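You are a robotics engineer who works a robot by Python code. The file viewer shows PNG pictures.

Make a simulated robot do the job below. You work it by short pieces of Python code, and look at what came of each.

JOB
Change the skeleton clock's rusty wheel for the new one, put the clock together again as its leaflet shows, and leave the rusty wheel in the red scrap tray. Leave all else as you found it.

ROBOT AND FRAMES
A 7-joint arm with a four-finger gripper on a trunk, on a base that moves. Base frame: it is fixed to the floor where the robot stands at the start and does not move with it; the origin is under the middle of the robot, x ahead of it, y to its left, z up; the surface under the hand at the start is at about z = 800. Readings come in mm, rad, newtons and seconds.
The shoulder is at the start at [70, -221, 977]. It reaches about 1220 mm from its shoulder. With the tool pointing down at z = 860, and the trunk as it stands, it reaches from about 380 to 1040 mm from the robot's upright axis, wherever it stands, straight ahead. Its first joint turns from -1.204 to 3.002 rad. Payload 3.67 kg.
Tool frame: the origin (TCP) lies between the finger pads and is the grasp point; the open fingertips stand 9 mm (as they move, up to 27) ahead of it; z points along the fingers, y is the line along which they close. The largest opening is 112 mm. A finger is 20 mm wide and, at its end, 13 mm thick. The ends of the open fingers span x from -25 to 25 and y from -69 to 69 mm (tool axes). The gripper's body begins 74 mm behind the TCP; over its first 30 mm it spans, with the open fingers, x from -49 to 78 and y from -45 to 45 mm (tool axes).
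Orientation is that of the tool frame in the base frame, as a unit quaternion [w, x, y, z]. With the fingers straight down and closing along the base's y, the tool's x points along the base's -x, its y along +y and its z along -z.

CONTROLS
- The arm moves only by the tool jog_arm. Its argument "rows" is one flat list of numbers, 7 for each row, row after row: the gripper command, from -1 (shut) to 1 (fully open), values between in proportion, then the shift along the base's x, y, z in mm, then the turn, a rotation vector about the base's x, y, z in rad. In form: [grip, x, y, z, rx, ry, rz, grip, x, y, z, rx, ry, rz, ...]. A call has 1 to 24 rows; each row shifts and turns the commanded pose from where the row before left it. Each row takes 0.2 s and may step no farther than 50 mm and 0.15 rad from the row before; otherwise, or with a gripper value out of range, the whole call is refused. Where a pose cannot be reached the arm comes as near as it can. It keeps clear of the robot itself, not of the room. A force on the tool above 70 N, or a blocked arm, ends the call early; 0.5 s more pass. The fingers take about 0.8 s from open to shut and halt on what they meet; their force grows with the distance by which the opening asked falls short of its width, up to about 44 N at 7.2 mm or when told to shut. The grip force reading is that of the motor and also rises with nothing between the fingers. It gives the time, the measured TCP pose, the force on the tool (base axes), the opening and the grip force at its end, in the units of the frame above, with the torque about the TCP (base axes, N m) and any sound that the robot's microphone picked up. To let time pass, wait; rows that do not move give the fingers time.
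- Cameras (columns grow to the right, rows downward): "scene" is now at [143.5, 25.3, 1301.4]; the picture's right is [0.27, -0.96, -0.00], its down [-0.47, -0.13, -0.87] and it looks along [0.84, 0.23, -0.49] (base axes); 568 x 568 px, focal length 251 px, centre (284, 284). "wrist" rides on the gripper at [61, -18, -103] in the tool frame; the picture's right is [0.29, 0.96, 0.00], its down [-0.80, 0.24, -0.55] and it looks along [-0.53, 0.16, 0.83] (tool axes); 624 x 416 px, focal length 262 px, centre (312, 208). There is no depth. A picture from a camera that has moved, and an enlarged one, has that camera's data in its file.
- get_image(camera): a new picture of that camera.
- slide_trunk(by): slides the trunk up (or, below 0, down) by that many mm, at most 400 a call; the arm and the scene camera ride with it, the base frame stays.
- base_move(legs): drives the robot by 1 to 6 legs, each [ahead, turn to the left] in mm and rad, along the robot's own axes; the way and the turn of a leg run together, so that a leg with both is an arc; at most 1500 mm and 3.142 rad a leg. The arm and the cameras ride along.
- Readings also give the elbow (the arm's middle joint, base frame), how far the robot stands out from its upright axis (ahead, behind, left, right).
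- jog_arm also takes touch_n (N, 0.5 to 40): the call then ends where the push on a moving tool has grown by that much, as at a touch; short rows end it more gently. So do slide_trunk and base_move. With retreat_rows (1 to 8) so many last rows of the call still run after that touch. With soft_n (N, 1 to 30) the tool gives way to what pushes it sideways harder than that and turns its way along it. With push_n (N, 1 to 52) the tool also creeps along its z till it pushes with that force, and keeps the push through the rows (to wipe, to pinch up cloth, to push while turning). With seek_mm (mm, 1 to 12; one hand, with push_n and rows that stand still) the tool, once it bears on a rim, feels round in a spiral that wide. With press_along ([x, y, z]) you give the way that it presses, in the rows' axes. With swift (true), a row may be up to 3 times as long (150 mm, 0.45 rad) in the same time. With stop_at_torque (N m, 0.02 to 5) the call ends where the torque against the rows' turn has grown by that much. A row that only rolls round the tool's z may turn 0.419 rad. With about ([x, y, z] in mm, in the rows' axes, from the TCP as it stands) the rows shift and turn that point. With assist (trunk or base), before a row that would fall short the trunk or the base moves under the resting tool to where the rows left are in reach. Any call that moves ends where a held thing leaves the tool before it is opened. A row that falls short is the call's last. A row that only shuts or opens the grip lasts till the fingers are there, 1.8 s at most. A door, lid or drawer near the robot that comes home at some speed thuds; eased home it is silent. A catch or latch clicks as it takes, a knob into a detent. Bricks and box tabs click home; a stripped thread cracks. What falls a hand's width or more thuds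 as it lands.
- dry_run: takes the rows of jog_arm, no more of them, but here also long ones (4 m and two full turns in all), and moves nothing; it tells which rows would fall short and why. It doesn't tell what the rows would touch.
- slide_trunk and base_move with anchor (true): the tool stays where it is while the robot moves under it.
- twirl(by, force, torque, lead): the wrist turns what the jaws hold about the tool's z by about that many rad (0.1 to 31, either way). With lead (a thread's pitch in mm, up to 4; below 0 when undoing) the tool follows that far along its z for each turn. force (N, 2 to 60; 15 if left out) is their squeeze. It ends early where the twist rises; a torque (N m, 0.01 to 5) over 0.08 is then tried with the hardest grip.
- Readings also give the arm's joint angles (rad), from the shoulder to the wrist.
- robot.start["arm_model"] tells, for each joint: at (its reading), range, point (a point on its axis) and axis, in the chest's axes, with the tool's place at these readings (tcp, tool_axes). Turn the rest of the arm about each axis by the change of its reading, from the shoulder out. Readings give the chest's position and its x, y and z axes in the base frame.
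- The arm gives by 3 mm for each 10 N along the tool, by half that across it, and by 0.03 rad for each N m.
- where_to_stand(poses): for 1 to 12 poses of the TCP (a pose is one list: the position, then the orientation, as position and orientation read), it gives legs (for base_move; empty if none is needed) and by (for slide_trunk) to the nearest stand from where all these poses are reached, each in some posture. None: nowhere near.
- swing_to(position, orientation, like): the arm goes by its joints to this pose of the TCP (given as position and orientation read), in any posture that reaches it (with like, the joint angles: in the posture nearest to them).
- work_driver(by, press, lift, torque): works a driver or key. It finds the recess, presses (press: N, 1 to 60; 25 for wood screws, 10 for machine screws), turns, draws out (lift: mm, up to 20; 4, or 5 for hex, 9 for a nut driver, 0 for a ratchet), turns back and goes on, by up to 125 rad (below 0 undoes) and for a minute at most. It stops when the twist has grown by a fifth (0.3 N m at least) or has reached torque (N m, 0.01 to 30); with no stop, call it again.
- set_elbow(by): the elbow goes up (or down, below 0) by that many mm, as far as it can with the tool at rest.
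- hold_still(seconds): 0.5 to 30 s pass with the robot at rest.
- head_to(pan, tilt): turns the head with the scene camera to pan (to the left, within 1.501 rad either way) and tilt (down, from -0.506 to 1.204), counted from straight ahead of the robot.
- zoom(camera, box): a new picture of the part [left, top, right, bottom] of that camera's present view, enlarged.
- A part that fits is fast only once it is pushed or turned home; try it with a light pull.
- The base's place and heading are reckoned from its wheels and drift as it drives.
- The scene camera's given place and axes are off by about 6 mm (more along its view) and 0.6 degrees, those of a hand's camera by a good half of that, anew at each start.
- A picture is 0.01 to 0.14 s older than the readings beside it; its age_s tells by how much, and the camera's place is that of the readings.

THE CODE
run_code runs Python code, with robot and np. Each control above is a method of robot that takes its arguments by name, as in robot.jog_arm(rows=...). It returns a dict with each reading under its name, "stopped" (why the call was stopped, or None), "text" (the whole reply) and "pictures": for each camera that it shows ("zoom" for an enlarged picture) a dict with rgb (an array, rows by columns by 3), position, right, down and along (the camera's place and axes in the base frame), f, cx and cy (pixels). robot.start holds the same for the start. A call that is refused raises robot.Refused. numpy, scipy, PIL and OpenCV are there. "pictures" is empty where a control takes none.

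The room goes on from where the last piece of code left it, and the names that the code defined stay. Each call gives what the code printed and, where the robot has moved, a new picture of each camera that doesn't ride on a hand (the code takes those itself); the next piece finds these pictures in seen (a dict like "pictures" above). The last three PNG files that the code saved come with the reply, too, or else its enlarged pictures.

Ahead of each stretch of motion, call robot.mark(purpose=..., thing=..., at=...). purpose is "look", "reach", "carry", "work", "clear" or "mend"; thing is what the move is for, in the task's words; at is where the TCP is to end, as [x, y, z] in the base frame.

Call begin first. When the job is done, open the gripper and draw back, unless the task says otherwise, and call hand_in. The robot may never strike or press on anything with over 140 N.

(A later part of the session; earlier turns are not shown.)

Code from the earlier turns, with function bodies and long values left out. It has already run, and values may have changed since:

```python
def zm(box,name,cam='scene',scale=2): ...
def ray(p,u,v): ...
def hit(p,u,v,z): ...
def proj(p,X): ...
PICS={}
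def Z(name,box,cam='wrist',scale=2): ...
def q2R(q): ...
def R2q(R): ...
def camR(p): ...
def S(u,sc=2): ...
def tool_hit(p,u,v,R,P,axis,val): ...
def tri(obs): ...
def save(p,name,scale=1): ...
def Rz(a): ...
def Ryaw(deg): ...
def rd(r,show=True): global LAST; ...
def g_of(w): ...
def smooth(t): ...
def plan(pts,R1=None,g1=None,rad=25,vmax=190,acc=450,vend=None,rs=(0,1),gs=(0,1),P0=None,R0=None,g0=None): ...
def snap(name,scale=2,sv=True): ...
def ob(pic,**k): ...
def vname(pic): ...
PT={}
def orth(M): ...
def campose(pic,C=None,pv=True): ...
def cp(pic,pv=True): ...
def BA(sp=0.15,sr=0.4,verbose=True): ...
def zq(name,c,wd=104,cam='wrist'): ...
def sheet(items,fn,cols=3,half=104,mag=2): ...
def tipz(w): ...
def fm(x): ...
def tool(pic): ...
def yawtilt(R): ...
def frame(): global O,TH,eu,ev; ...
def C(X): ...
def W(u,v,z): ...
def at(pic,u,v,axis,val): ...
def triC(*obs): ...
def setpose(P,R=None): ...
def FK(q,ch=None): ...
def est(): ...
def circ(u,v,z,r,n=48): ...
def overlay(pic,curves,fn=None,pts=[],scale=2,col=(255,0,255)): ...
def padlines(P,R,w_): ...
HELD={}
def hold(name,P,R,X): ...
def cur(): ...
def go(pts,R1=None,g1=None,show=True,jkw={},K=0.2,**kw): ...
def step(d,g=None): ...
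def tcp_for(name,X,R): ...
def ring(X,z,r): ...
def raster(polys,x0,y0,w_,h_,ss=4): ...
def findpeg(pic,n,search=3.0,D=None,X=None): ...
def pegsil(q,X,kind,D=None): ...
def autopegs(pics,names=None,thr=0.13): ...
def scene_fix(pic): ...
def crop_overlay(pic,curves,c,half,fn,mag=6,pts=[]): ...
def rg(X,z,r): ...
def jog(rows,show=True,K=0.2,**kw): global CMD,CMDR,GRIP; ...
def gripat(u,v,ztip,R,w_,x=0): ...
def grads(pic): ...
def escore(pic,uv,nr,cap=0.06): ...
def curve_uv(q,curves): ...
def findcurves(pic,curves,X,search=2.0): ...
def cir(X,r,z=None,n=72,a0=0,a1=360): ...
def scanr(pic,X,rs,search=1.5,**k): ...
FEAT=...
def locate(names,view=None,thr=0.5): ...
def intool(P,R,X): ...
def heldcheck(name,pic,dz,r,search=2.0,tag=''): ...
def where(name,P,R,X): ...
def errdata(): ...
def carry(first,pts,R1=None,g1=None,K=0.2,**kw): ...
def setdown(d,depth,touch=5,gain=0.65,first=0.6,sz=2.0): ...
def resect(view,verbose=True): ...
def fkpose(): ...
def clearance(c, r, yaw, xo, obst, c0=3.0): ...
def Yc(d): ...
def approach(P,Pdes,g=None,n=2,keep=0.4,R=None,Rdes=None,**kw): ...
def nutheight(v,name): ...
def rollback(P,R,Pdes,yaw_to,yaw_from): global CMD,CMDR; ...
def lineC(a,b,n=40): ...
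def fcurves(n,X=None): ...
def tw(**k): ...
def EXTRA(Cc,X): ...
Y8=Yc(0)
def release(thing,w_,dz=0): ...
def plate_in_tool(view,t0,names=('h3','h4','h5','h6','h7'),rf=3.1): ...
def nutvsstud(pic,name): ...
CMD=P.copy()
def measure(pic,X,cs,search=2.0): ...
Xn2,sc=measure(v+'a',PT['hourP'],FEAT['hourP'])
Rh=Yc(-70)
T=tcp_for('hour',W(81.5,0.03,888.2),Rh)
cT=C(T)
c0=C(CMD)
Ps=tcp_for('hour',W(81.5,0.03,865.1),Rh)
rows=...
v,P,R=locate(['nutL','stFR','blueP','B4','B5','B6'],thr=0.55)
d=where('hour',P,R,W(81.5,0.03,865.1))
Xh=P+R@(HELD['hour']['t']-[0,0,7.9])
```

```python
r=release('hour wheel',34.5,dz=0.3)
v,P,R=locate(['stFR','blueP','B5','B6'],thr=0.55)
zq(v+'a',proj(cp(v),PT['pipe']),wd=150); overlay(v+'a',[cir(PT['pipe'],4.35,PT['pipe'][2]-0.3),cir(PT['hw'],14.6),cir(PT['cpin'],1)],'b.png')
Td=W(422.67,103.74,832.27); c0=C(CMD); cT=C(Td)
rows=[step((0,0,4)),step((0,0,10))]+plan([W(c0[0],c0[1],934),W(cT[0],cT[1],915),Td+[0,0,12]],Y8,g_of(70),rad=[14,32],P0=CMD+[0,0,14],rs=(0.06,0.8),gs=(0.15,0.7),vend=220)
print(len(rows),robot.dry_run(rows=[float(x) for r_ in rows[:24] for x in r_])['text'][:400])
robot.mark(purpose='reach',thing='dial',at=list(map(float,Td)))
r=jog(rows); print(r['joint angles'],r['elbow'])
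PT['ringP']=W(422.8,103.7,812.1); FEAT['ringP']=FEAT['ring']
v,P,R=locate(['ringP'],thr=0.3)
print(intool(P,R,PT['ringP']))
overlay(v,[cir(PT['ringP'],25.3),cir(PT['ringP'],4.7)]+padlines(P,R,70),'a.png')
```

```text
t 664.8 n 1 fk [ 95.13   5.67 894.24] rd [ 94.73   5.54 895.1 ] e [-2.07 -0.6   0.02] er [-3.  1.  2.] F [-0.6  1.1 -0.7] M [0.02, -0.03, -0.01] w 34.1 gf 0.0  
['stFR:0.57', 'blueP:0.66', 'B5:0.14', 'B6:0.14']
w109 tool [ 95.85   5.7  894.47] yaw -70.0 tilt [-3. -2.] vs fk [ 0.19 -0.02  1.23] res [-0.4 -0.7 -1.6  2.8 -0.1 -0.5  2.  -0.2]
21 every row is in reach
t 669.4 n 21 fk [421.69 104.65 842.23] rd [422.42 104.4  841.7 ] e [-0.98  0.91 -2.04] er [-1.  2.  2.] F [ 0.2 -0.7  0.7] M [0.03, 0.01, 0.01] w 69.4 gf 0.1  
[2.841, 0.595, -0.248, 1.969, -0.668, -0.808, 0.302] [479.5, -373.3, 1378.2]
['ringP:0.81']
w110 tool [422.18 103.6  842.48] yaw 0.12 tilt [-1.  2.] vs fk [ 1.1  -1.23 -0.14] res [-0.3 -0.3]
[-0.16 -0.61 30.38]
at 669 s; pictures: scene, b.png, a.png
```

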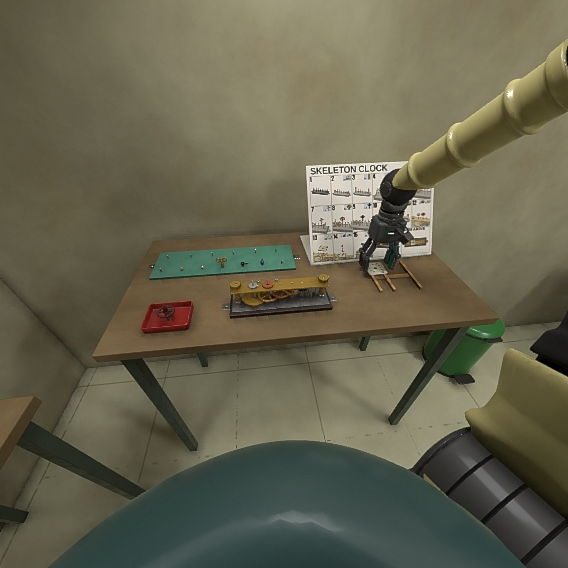

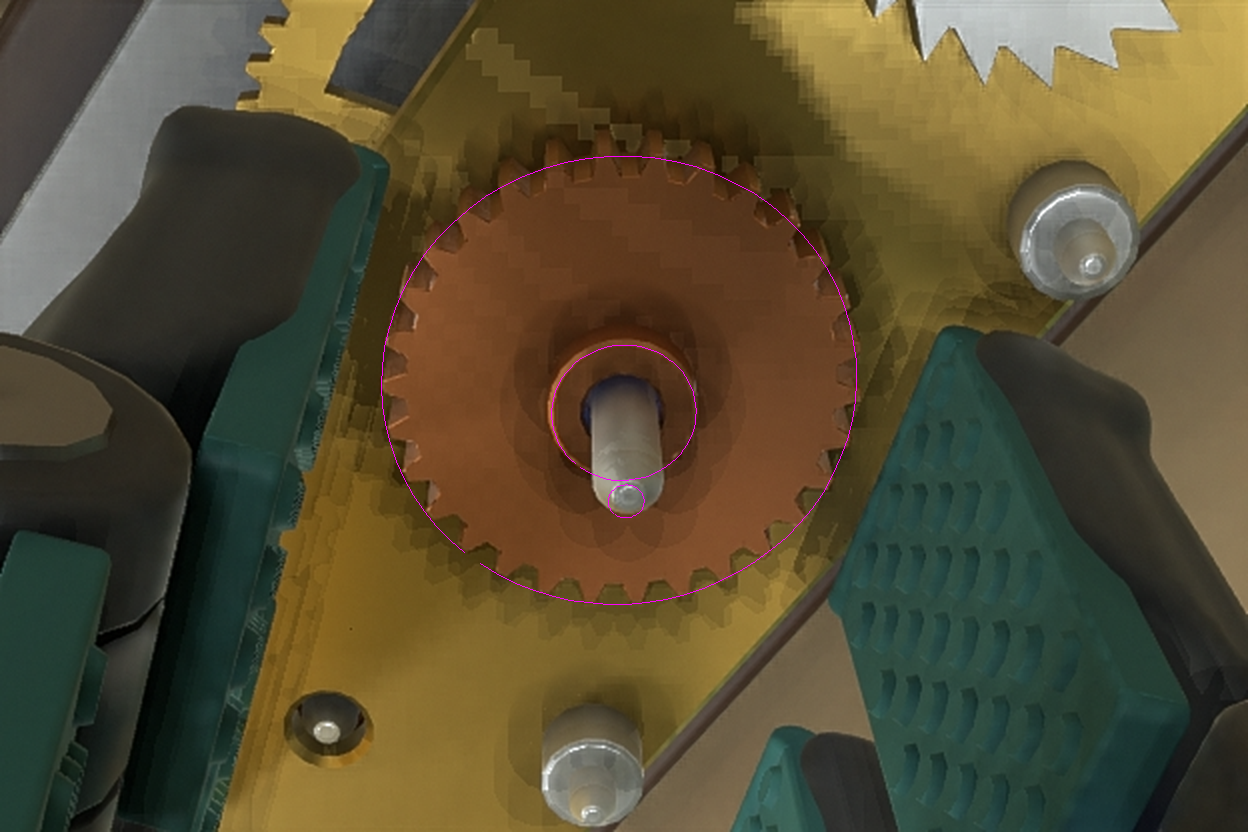

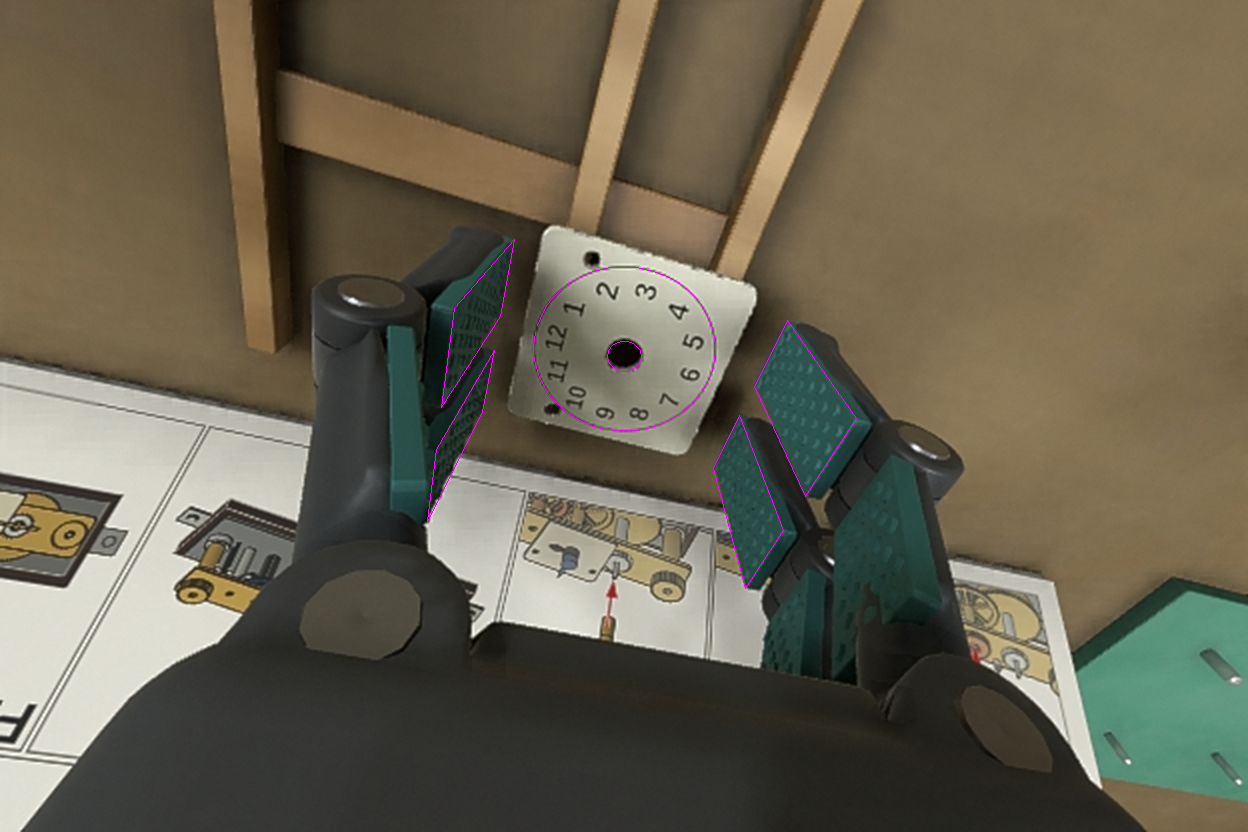

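```python
Td=PT['ringP']+[0,0,20.1]
r=approach(P,Td,g_of(67),n=3,keep=0.5)
v,P,R=locate(['ringP'],thr=0.3)
print(intool(P,R,PT['ringP']))
zq(v+'a',proj(cp(v),PT['ringP']),wd=270)
overlay(v+'a',[cir(PT['ringP'],25.3),cir(PT['ringP'],4.7)]+padlines(P,R,67),'a.png')
```

```text
t 670.6 n 3 fk [423.58 104.68 833.56] rd [423.41 104.25 834.2 ] e [0.63 0.82 0.67] er [-2.  2.  2.] F [-0.6 -0.8  0.8] M [0.0, 0.0, 0.01] w 66.8 gf 0.0  
['ringP:0.77']
w111 tool [423.75 103.6  832.92] yaw 0.12 tilt [-1.  3.] vs fk [-0.12 -1.43  0.13] res [ 0.2 -0.5]
[-0.17  0.95 20.82]
at 671 s; pictures: scene, a.png
```

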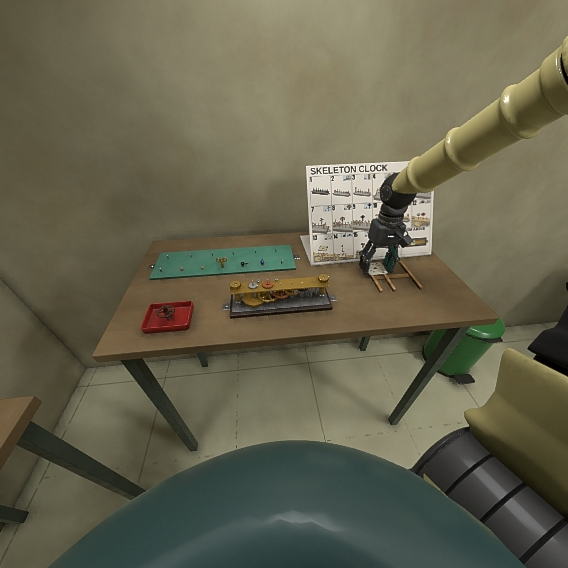

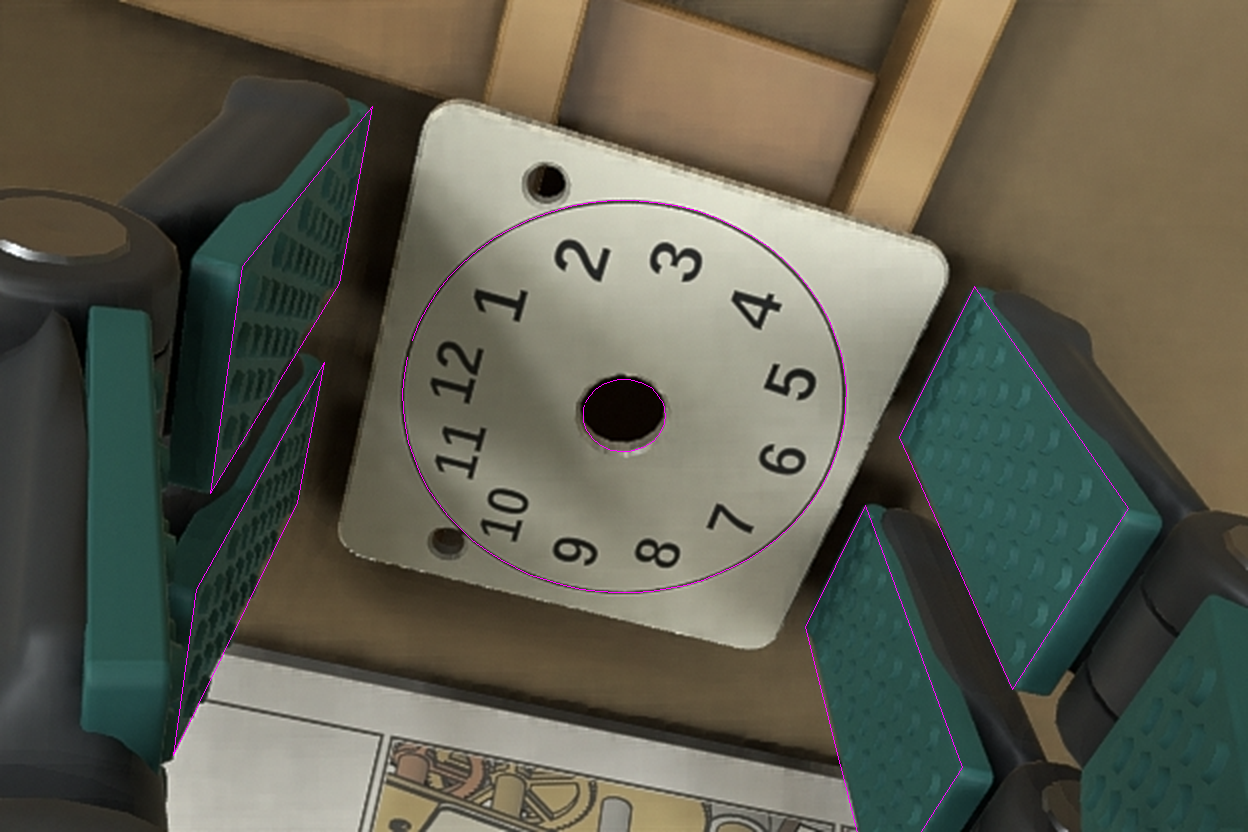

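```python
r=jog([step((-0.6,0,-0.4),g_of(62)),step((0,0,0),g_of(53))],K=0)
v,P,R=locate(['ringP'],thr=0.3)
t0=intool(P,R,PT['ringP']); print(t0)
def dial_in_tool(view,t0):
    P,R=tool(view); out={}
    for n,dd,rf in (('c',(0,0),5.2),('R',(23.55,-15.55),2.6),('L',(-23.5,-15.55),2.6)):
        X=P+R@(t0+[dd[0],dd[1],0]); uv=proj(cp(view),X); pic=view+'d'+n; zq(pic,uv,wd=104)
        rr,sc,_=scanr(pic,X,np.arange(rf-0.4,rf+0.41,0.1),1.2)
        a=findcurves(pic,[cir(X,rr)],X,1.2)
        o,d=ray(cp(pic),*a[0]); o=R.T@(o-P); d=R.T@d; Y=o+d*(t0[2]-o[2])/d[2]; out[n]=Y
        print(n,Y.round(2),rr,round(a[1],2))
    dd=out['R']-out['L']; print('span',np.linalg.norm(dd).round(2),'yaw in tool (deg)',np.degrees(np.arctan2(dd[1],dd[0])).round(2))
    return out
dl0=dial_in_tool(v,t0)
Z(v+'a',[200,70,470,250]); save(PICS['w20a'],'b.png',2)
```

```text
t 672.1 n 2 fk [422.8  103.18 832.84] rd [423.01 102.29 833.3 ] e [ 0.45 -0.68  0.35] er [ 1. -3.  1.] F [0.8 0.2 0.3] M [-0.01, 0.03, -0.01] w 57.9 gf 26.3  
['ringP:0.88']
w112 tool [422.68 103.57 833.13] yaw 0.07 tilt [ 1. -3.] vs fk [-0.03 -0.43  0.88] res [-0.2  0.2]
[-0.07 -0.13 21.03]
c [ 0.32 -0.21 21.03] 5.0 0.78
R [ 23.74 -15.8   21.03] 2.2 0.63
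L [-23.47 -15.5   21.03] 2.4 0.64
span 47.22 yaw in tool (deg) -0.37
at 672 s; pictures: scene, w112a.png, b.png
```

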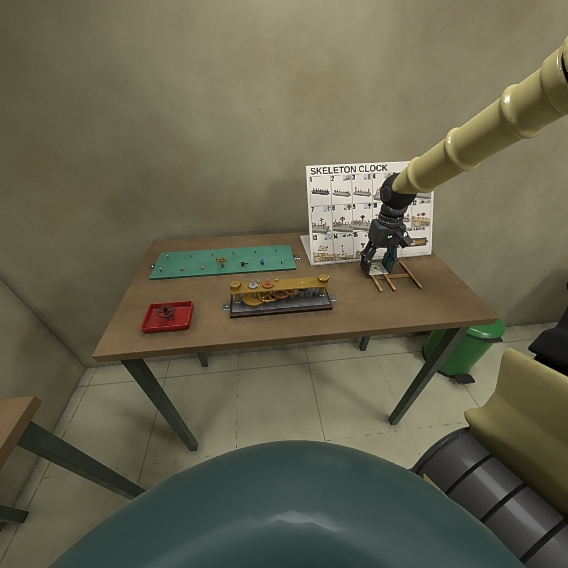

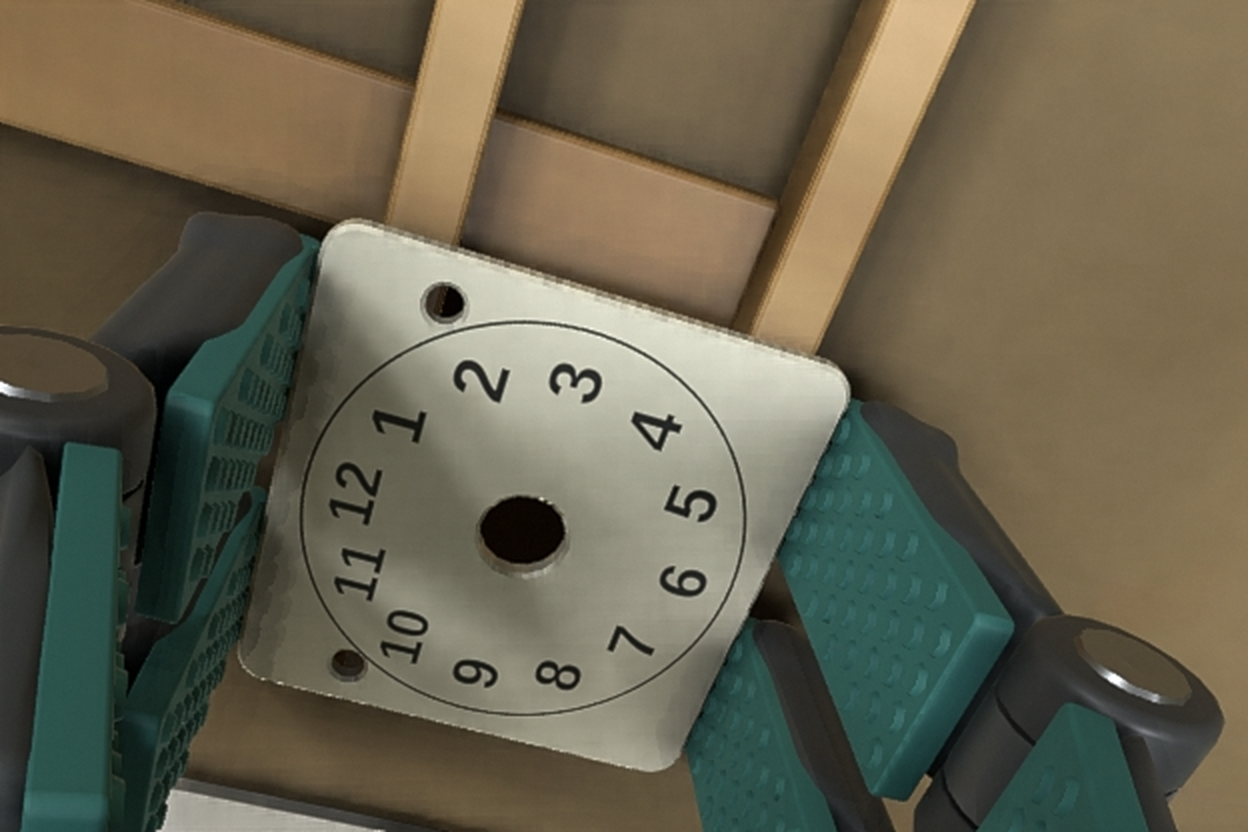

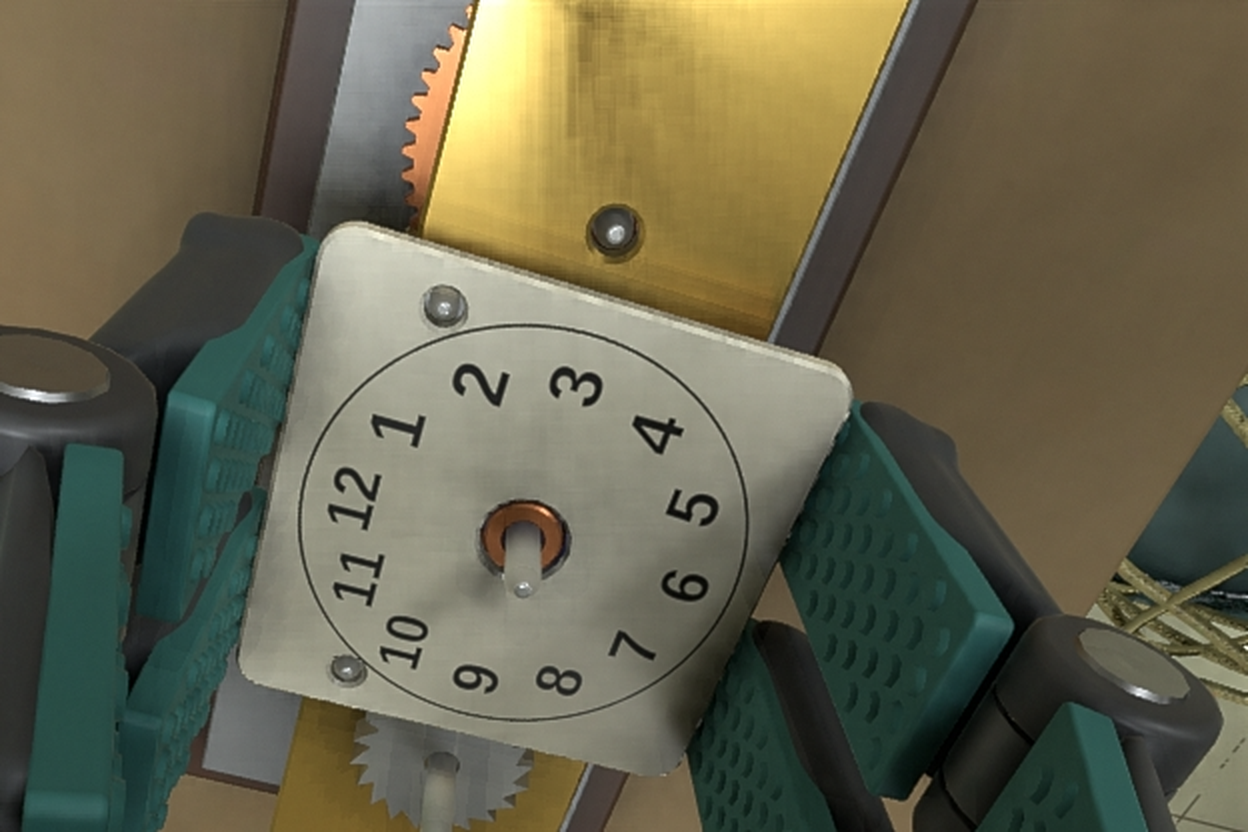

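```python
HELD['dial']=dict(t=np.array([-0.03,-0.13,21.0]),P=P.copy(),R=R.copy()); Rd=Yc(89.9)
T=tcp_for('dial',W(81.5,0.03,890.0),Rd); cT=C(T); c0=C(CMD)
robot.mark(purpose='carry',thing='dial',at=list(map(float,tcp_for('dial',W(81.5,0.03,872.9),Rd))))
r=carry([2,5,9],[W(c0[0],c0[1],925),W(cT[0],cT[1],934),T],Rd,rad=[30,14],rs=(0.12,0.85),vend=150)
v,P,R=locate(['h4','h5','h6','h7','nutL','B2','B3','B4','F1','F2','F3','blueP'],thr=0.5)
d=where('dial',P,R,W(81.5,0.03,872.9))
Xh=P+R@HELD['dial']['t']; zq(v+'a',proj(cp(v),Xh),wd=270); heldcheck('dial',v+'a',0,25.3)
overlay(v+'a',[cir(Xh,25.3),cir(PT['cpin'],1),cir(PT['dialL'],1),cir(PT['dialR'],1)],'a.png')
```

```text
t 677.8 n 25 fk [ 81.37  -1.01 912.38] rd [ 82.41  -1.7  912.  ] e [-0.16 -0.91  1.38] er [ 5.  1. -2.] F [0.2 0.5 0.3] M [0.02, 0.01, 0.02] w 57.9 gf 26.5  
['h4:0.73', 'h5:0.86', 'nutL:0.66', 'B2:0.05', 'B3:0.06', 'F1 NO None', 'F2:0.03', 'F3:0.02', 'blueP:0.66']
w113 tool [ 81.7   -1.33 913.43] yaw 89.79 tilt [4. 2.] vs fk [ 1.23 -0.93  0.8 ] res [ 0.1  0.2 -0.3  0.6 -0.3  0.4 -0.4  0.6  0.3  0.4  0.8 -0.2  0.8 -0.5 -0.8 -1.7]
dial at [ 81.59  -1.22 892.43] to go [ -0.09   1.25 -19.53]
dial in tool [ 0.39 -0.32 21.  ] was [-0.03 -0.13 21.  ] score 0.78
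at 678 s; pictures: scene, a.png
```

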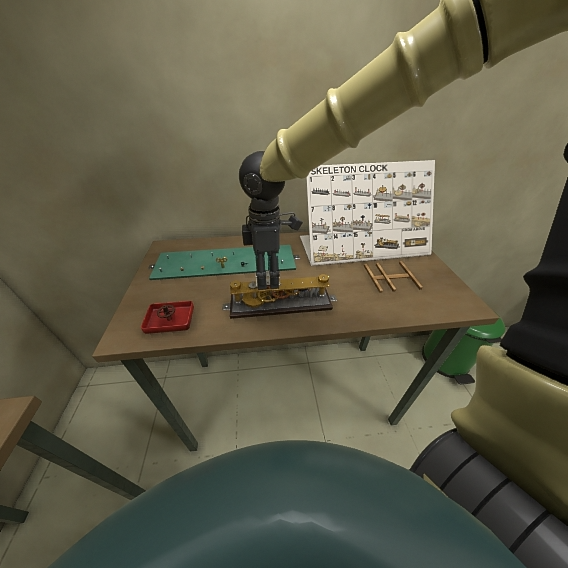

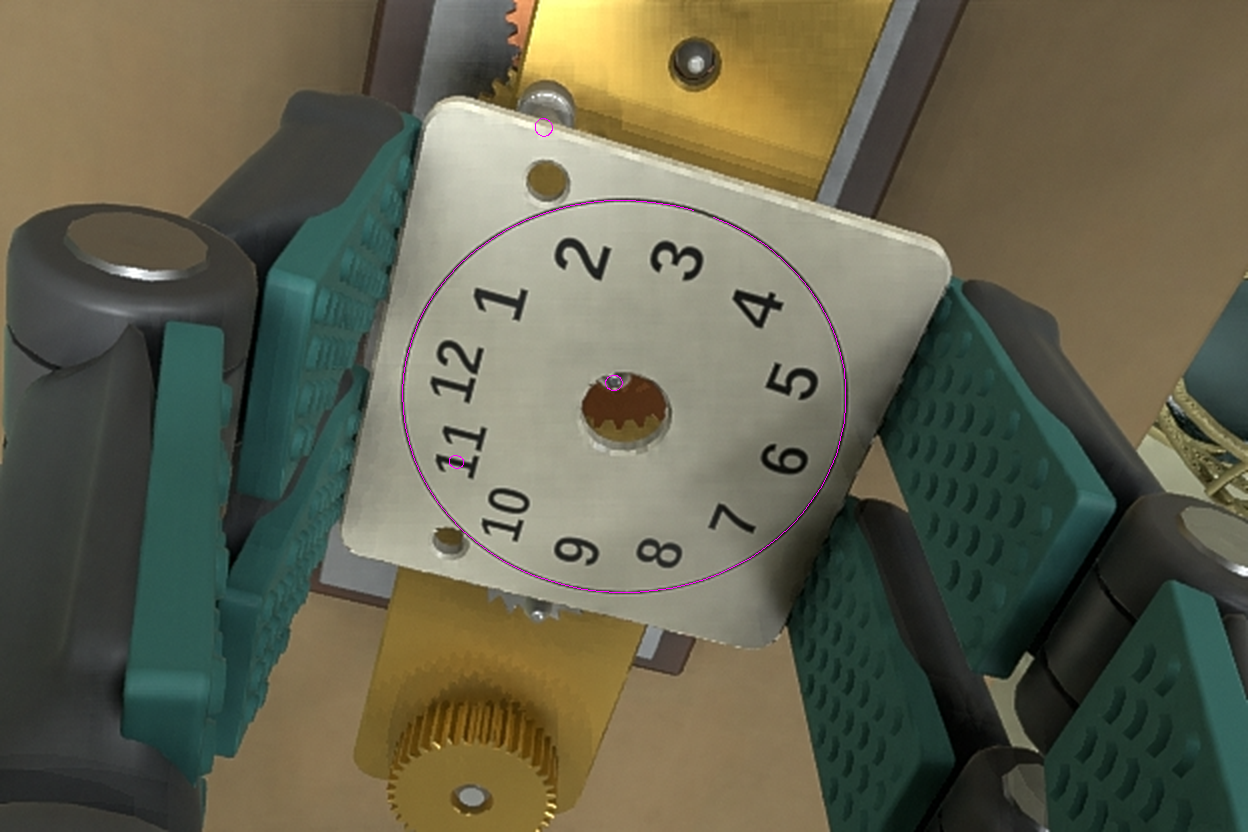

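```python
rows=[step((0,0.8,-1.5)),step((0,0,-3)),step((0,0,-3.5)),step((0,0,-2.8)),step((0,0,-1.5))]
r=jog(rows,K=0,touch_n=5)
v,P,R=locate(['h4','h5','nutL','B2','B3','F2','F3','blueP'],thr=0.5)
d=where('dial',P,R,W(81.5,0.03,872.9))
for n in ('R','L'): print(n,C(P+R@dl0[n]),C(PT['dial'+n]))
Xh=P+R@HELD['dial']['t']; zq(v+'a',proj(cp(v),Xh),wd=270)
overlay(v+'a',[cir(Xh,25.3),cir(PT['cpin'],1),cir(PT['dialL'],1),cir(PT['dialR'],1)],'a.png')
```

```text
t 679.1 n 5 fk [ 80.74   2.57 899.97] rd [ 80.93   2.57 900.6 ] e [-0.76  2.05  0.99] er [ 3.  0. -2.] F [ 0.1 -0.  -0.6] M [-0.02, -0.06, -0.01] w 57.9 gf 26.5  
['h4:0.53', 'h5:0.85', 'nutL:0.65', 'B2:0.06', 'B3:0.05', 'F2 NO 0.18', 'F3:0.02', 'blueP:0.66']
w114 tool [ 81.31   1.11 900.34] yaw 89.77 tilt [3. 2.] vs fk [ 0.63 -1.38  1.14] res [ 0.5 -0.1 -0.2  0.6 -0.2  0.2  0.   0.6 -0.1  0.6  1.1 -0.5 -0.3 -1.6]
dial at [ 81.2    1.22 879.34] to go [ 0.3  -1.19 -6.44]
R [105.04  16.8  879.21] [105.06  15.54 873.06]
L [ 57.82  16.68 879.38] [ 58.02  15.63 873.08]
at 679 s; pictures: scene, a.png
```

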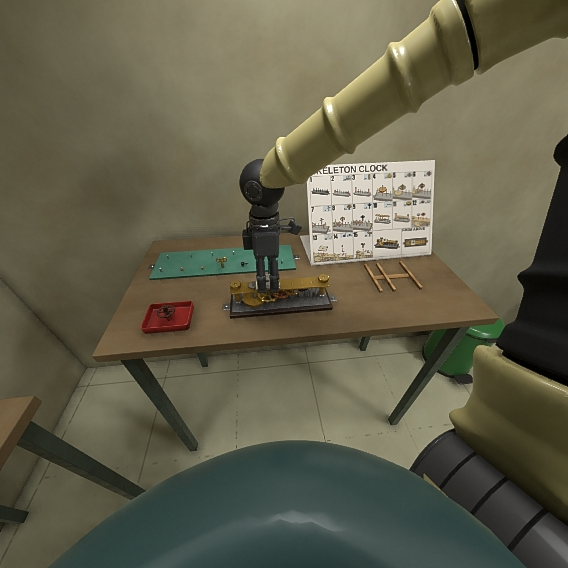

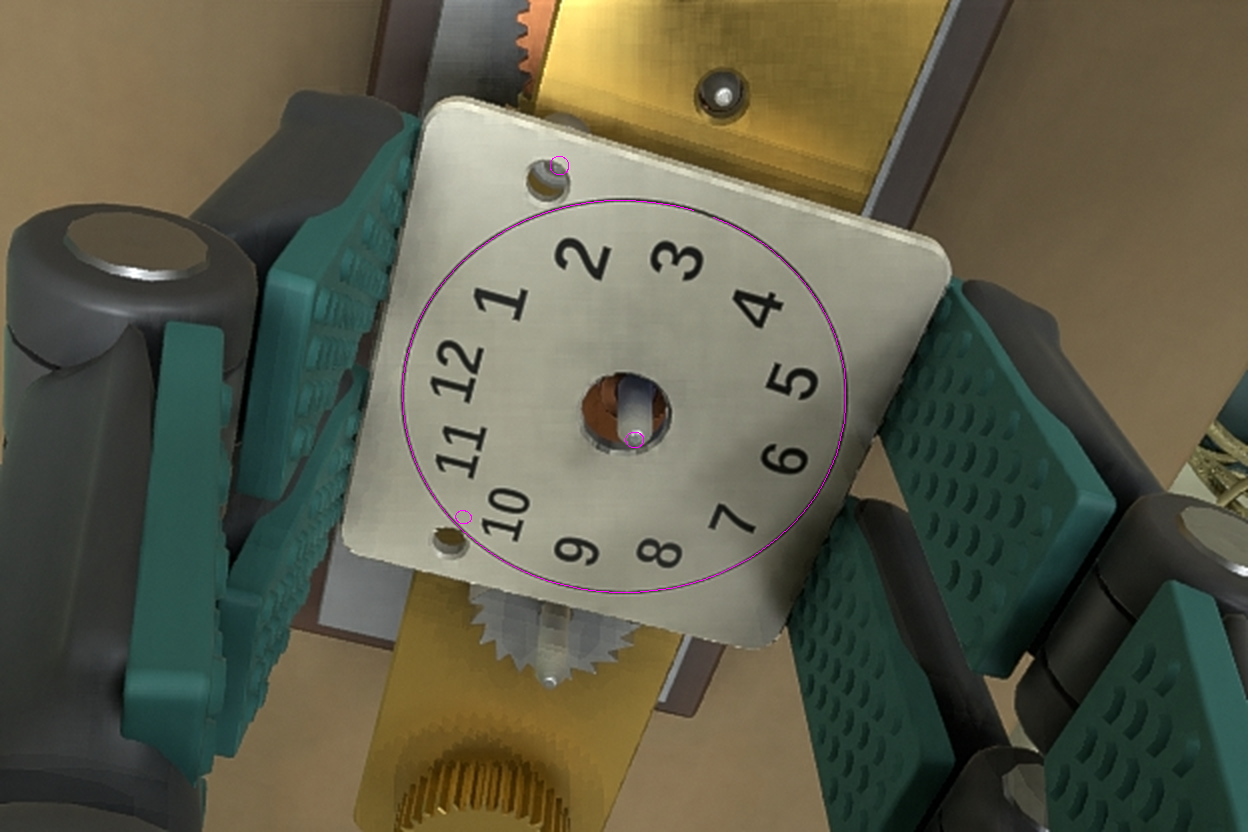

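```python
r=jog([step((0.2,-0.9,-0.8)),step((0,0,-0.9))],K=0,touch_n=4)
v,P,R=locate(['h4','h5','nutL','B2','B3','F3','blueP'],thr=0.5)
d=where('dial',P,R,W(81.5,0.03,872.9))
Xh=P+R@HELD['dial']['t']; zq(v+'a',proj(cp(v),Xh),wd=270)
overlay(v+'a',[cir(PT['cpin'],1),cir(PT['dialL'],1),cir(PT['dialR'],1)],'a.png')
```

```text
t 679.9 n 2 fk [ 81.82   2.21 897.4 ] rd [ 81.98   2.11 897.2 ] e [0.12 2.6  0.12] er [ 5.  2. -2.] F [-0.  -0.3  0.6] M [-0.01, -0.02, -0.02] w 57.9 gf 26.7  
['h4:0.57', 'h5:0.85', 'nutL:0.64', 'B2:0.06', 'B3:0.06', 'F3:0.02', 'blueP:0.64']
w115 tool [ 82.75   1.42 898.28] yaw 89.77 tilt [4. 2.] vs fk [ 0.95 -0.82  0.82] res [ 0.4 -0.  -0.3  0.7 -0.2  0.2  0.6  0.4 -0.5  0.7  1.2 -0.6 -0.7 -1.6]
dial at [ 82.63   1.52 877.28] to go [-1.13 -1.49 -4.38]
at 680 s; pictures: scene, a.png
```

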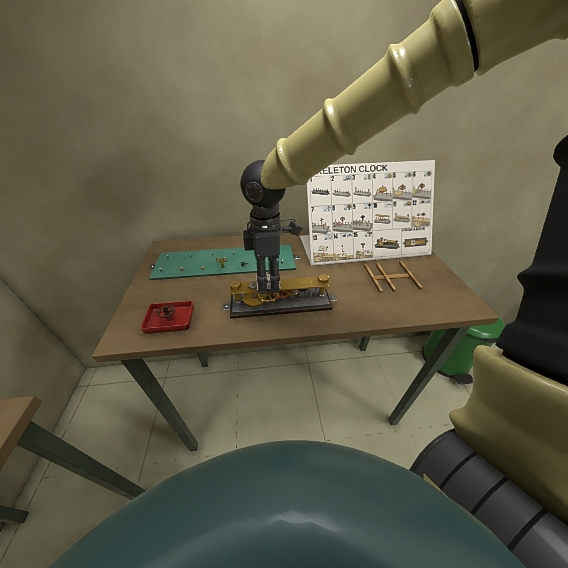

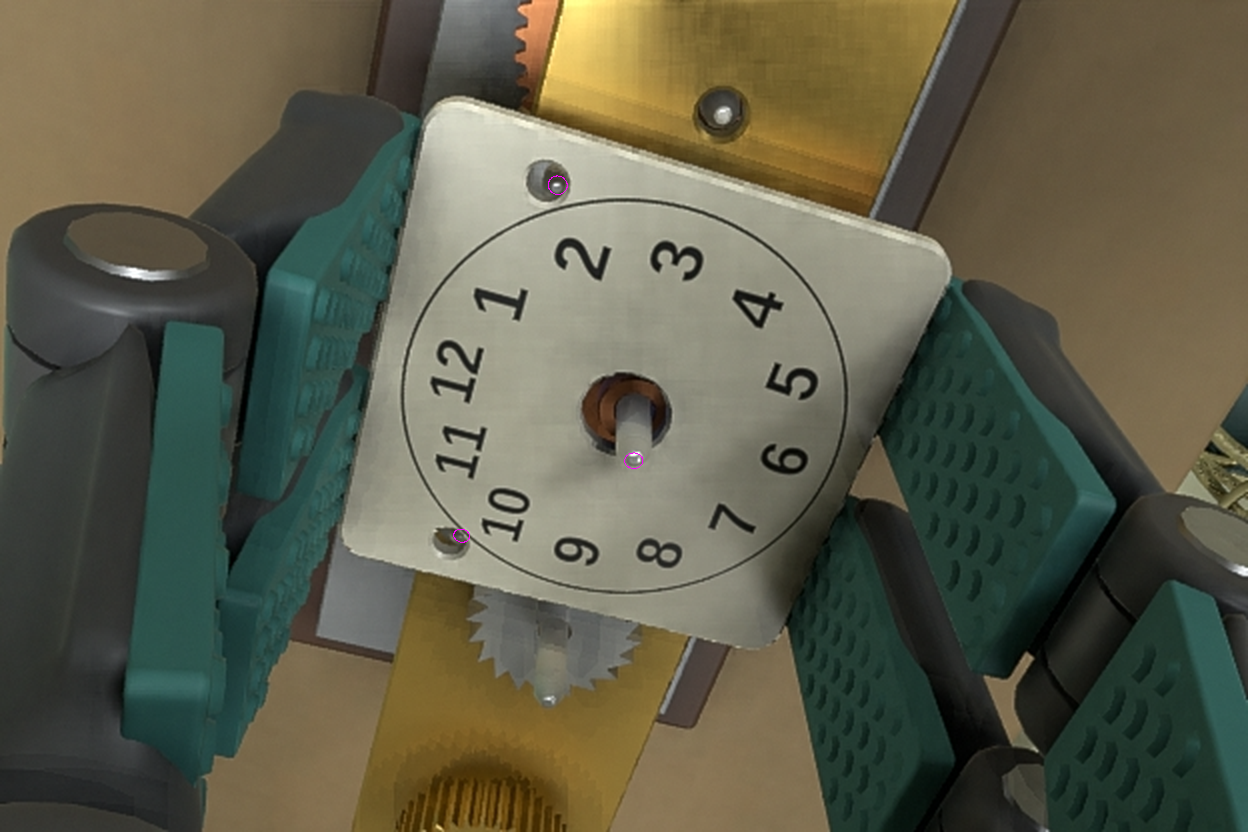

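```python
r=jog([step((-0.8,-1.2,0))],K=0)
v,P,R=locate(['h4','h5','nutL','B2','B3','F3','blueP'],thr=0.5)
d=where('dial',P,R,W(81.5,0.03,872.9))
Xh=P+R@HELD['dial']['t']; zq(v+'a',proj(cp(v),Xh),wd=270)
overlay(v+'a',[cir(PT['cpin'],1),cir(PT['dialL'],1),cir(PT['dialR'],1)],'a.png')
```

```text
t 680.5 n 1 fk [ 80.57   0.15 897.4 ] rd [ 81.18   0.21 897.5 ] e [-0.33  1.74  0.13] er [ 4.  0. -2.] F [-0.3  0.6 -0.6] M [0.01, -0.01, 0.02] w 57.9 gf 26.3  
['h4:0.58', 'h5:0.85', 'nutL:0.64', 'B2:0.06', 'B3:0.06', 'F3:0.02', 'blueP:0.64']
w116 tool [ 81.39  -0.56 898.03] yaw 89.76 tilt [4. 1.] vs fk [ 1.31 -0.59  0.86] res [ 0.4 -0.1 -0.3  0.5 -0.1  0.2 -0.2  0.6  0.2  0.4  1.1 -0.4 -0.4 -1.7]
dial at [ 81.28  -0.44 877.03] to go [ 0.22  0.47 -4.13]
at 680 s; pictures: scene, a.png
```

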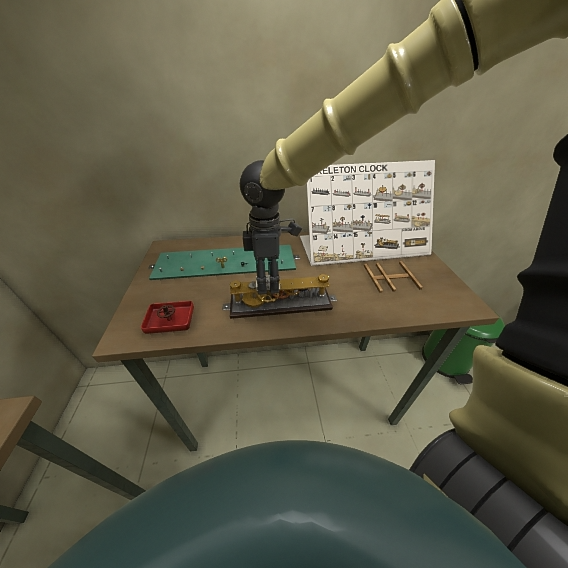

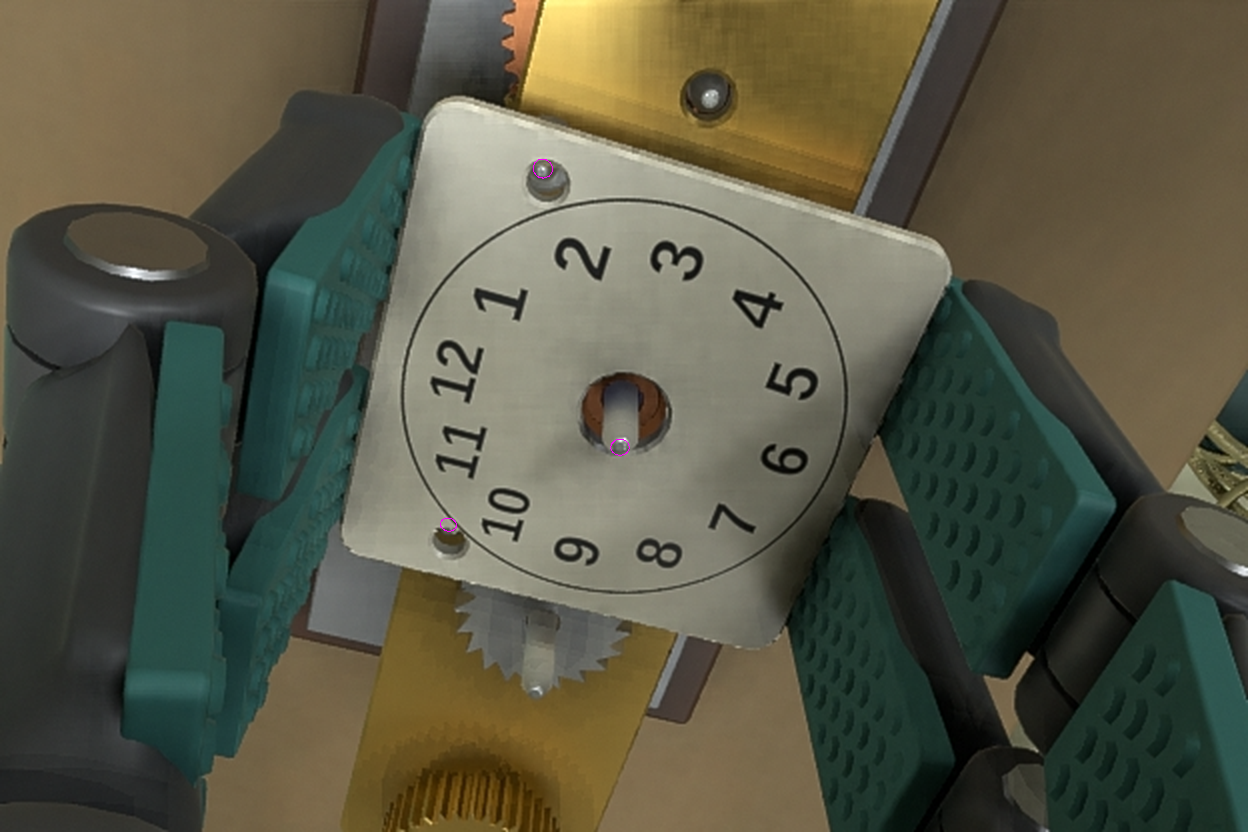

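```python
r=jog([step((0.15,0.3,-1.2))]+[step((0,0,-1.1))]*5,K=0,touch_n=6)
v,P,R=locate(['h4','h5','nutL','B2','B3','F3','blueP'],thr=0.5)
d=where('dial',P,R,W(81.5,0.03,872.9))
Z(v+'a',[200,70,470,250]); Z('s117a',[240,262,290,312],'scene',2)
```

```text
t 682.4 n 6 fk [ 81.58   0.7  893.68] rd [ 81.93   0.5  893.2 ] e [0.53 1.99 0.  ] er [ 3. -4. -2.] F [ 0.9 -0.7  0.1] M [0.0, 0.02, 0.0] w 57.9 gf 26.3 stopped in row 6 (touch) 
['h4:0.56', 'h5:0.84', 'nutL:0.66', 'B2:0.05', 'B3:0.05', 'F3:0.02', 'blueP:0.66']
w117 tool [ 82.01  -0.44 894.75] yaw 89.83 tilt [ 3. -3.] vs fk [ 0.67 -1.27  0.72] res [ 0.4  0.1 -0.3  0.7 -0.1  0.2 -0.1  0.8  0.   0.6  1.7 -0.8 -0.7 -1.5]
dial at [ 81.93  -0.23 873.75] to go [-0.43  0.26 -0.85]
at 682 s; pictures: scene, w117a.png, s117a.png
```

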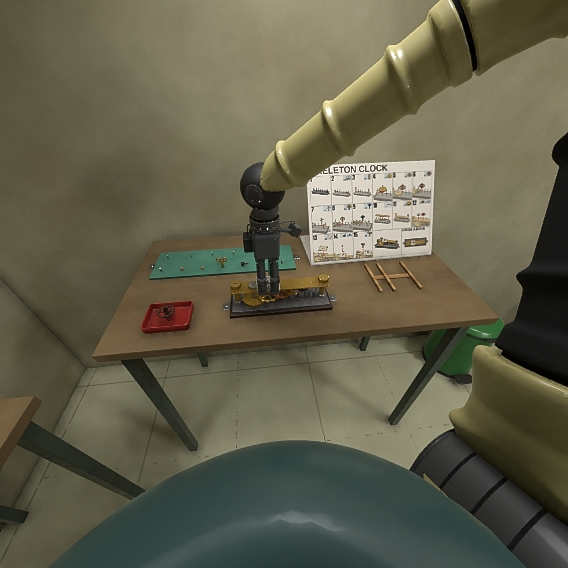

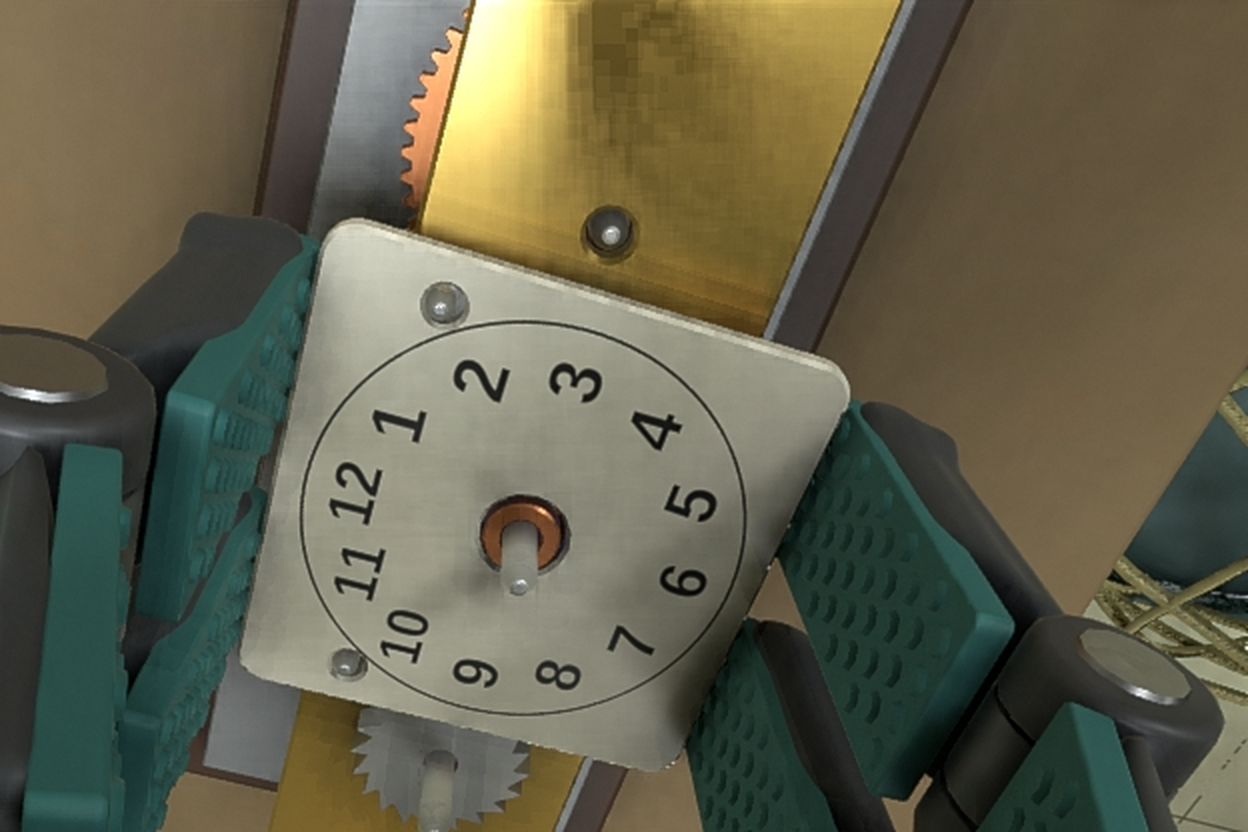

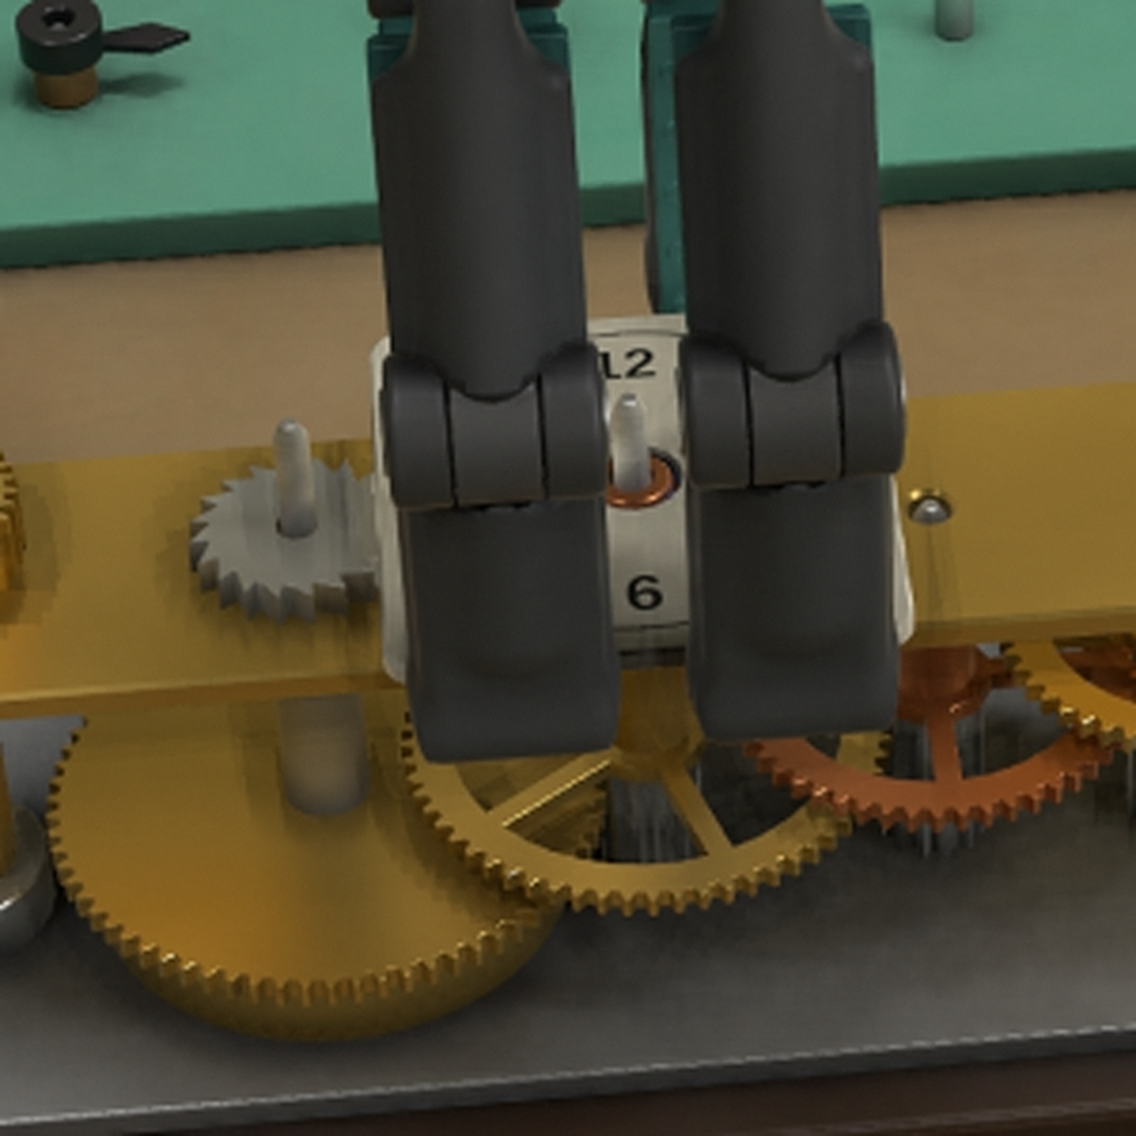

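```python
robot.mark(purpose='work',thing='dial',at=list(map(float,CMD-[0,0,0.5])))
r=jog([step((0,0,-1.2))]*4,K=0,touch_n=11)
print(r['text'][-250:])
v,P,R=locate(['h4','h5','nutL','B2','B3','F3','blueP'],thr=0.5)
d=where('dial',P,R,W(81.5,0.03,872.9))
Z(v+'a',[200,70,470,250])
```

```text
t 683.9 n 4 fk [ 80.52  -0.37 893.43] rd [ 81.04  -0.08 893.7 ] e [-0.53  0.91  0.  ] er [ 1. -8.  2.] F [0.4 1.2 0.6] M [-0.04, -0.04, 0.04] w 57.9 gf 26.8 stopped in row 4 (touch) 
, 0.4011, -0.0002], [-0.4011, 0.916, 0.0005], [0.0004, -0.0003, 1.0]]
head pan, tilt: [-0.379, 0.721]
stopped in row 4: the force on the tool changed by as much as was asked; the commanded pose now lies on the row's line, as far along as the tool got
['h4:0.58', 'h5:0.87', 'nutL:0.64', 'B2:0.06', 'B3:0.06', 'F3:0.02', 'blueP:0.66']
w118 tool [ 81.21  -0.66 894.86] yaw 89.94 tilt [  1. -10.] vs fk [1.08 0.09 1.83] res [ 0.6  0.  -0.1  1.  -0.1 -0.2 -0.9  1.5  0.8  0.1  1.6 -0.9 -1.7 -1.4]
dial at [ 81.18  -0.32 873.86] to go [ 0.32  0.35 -0.96]
at 684 s; pictures: scene, w118a.png
```

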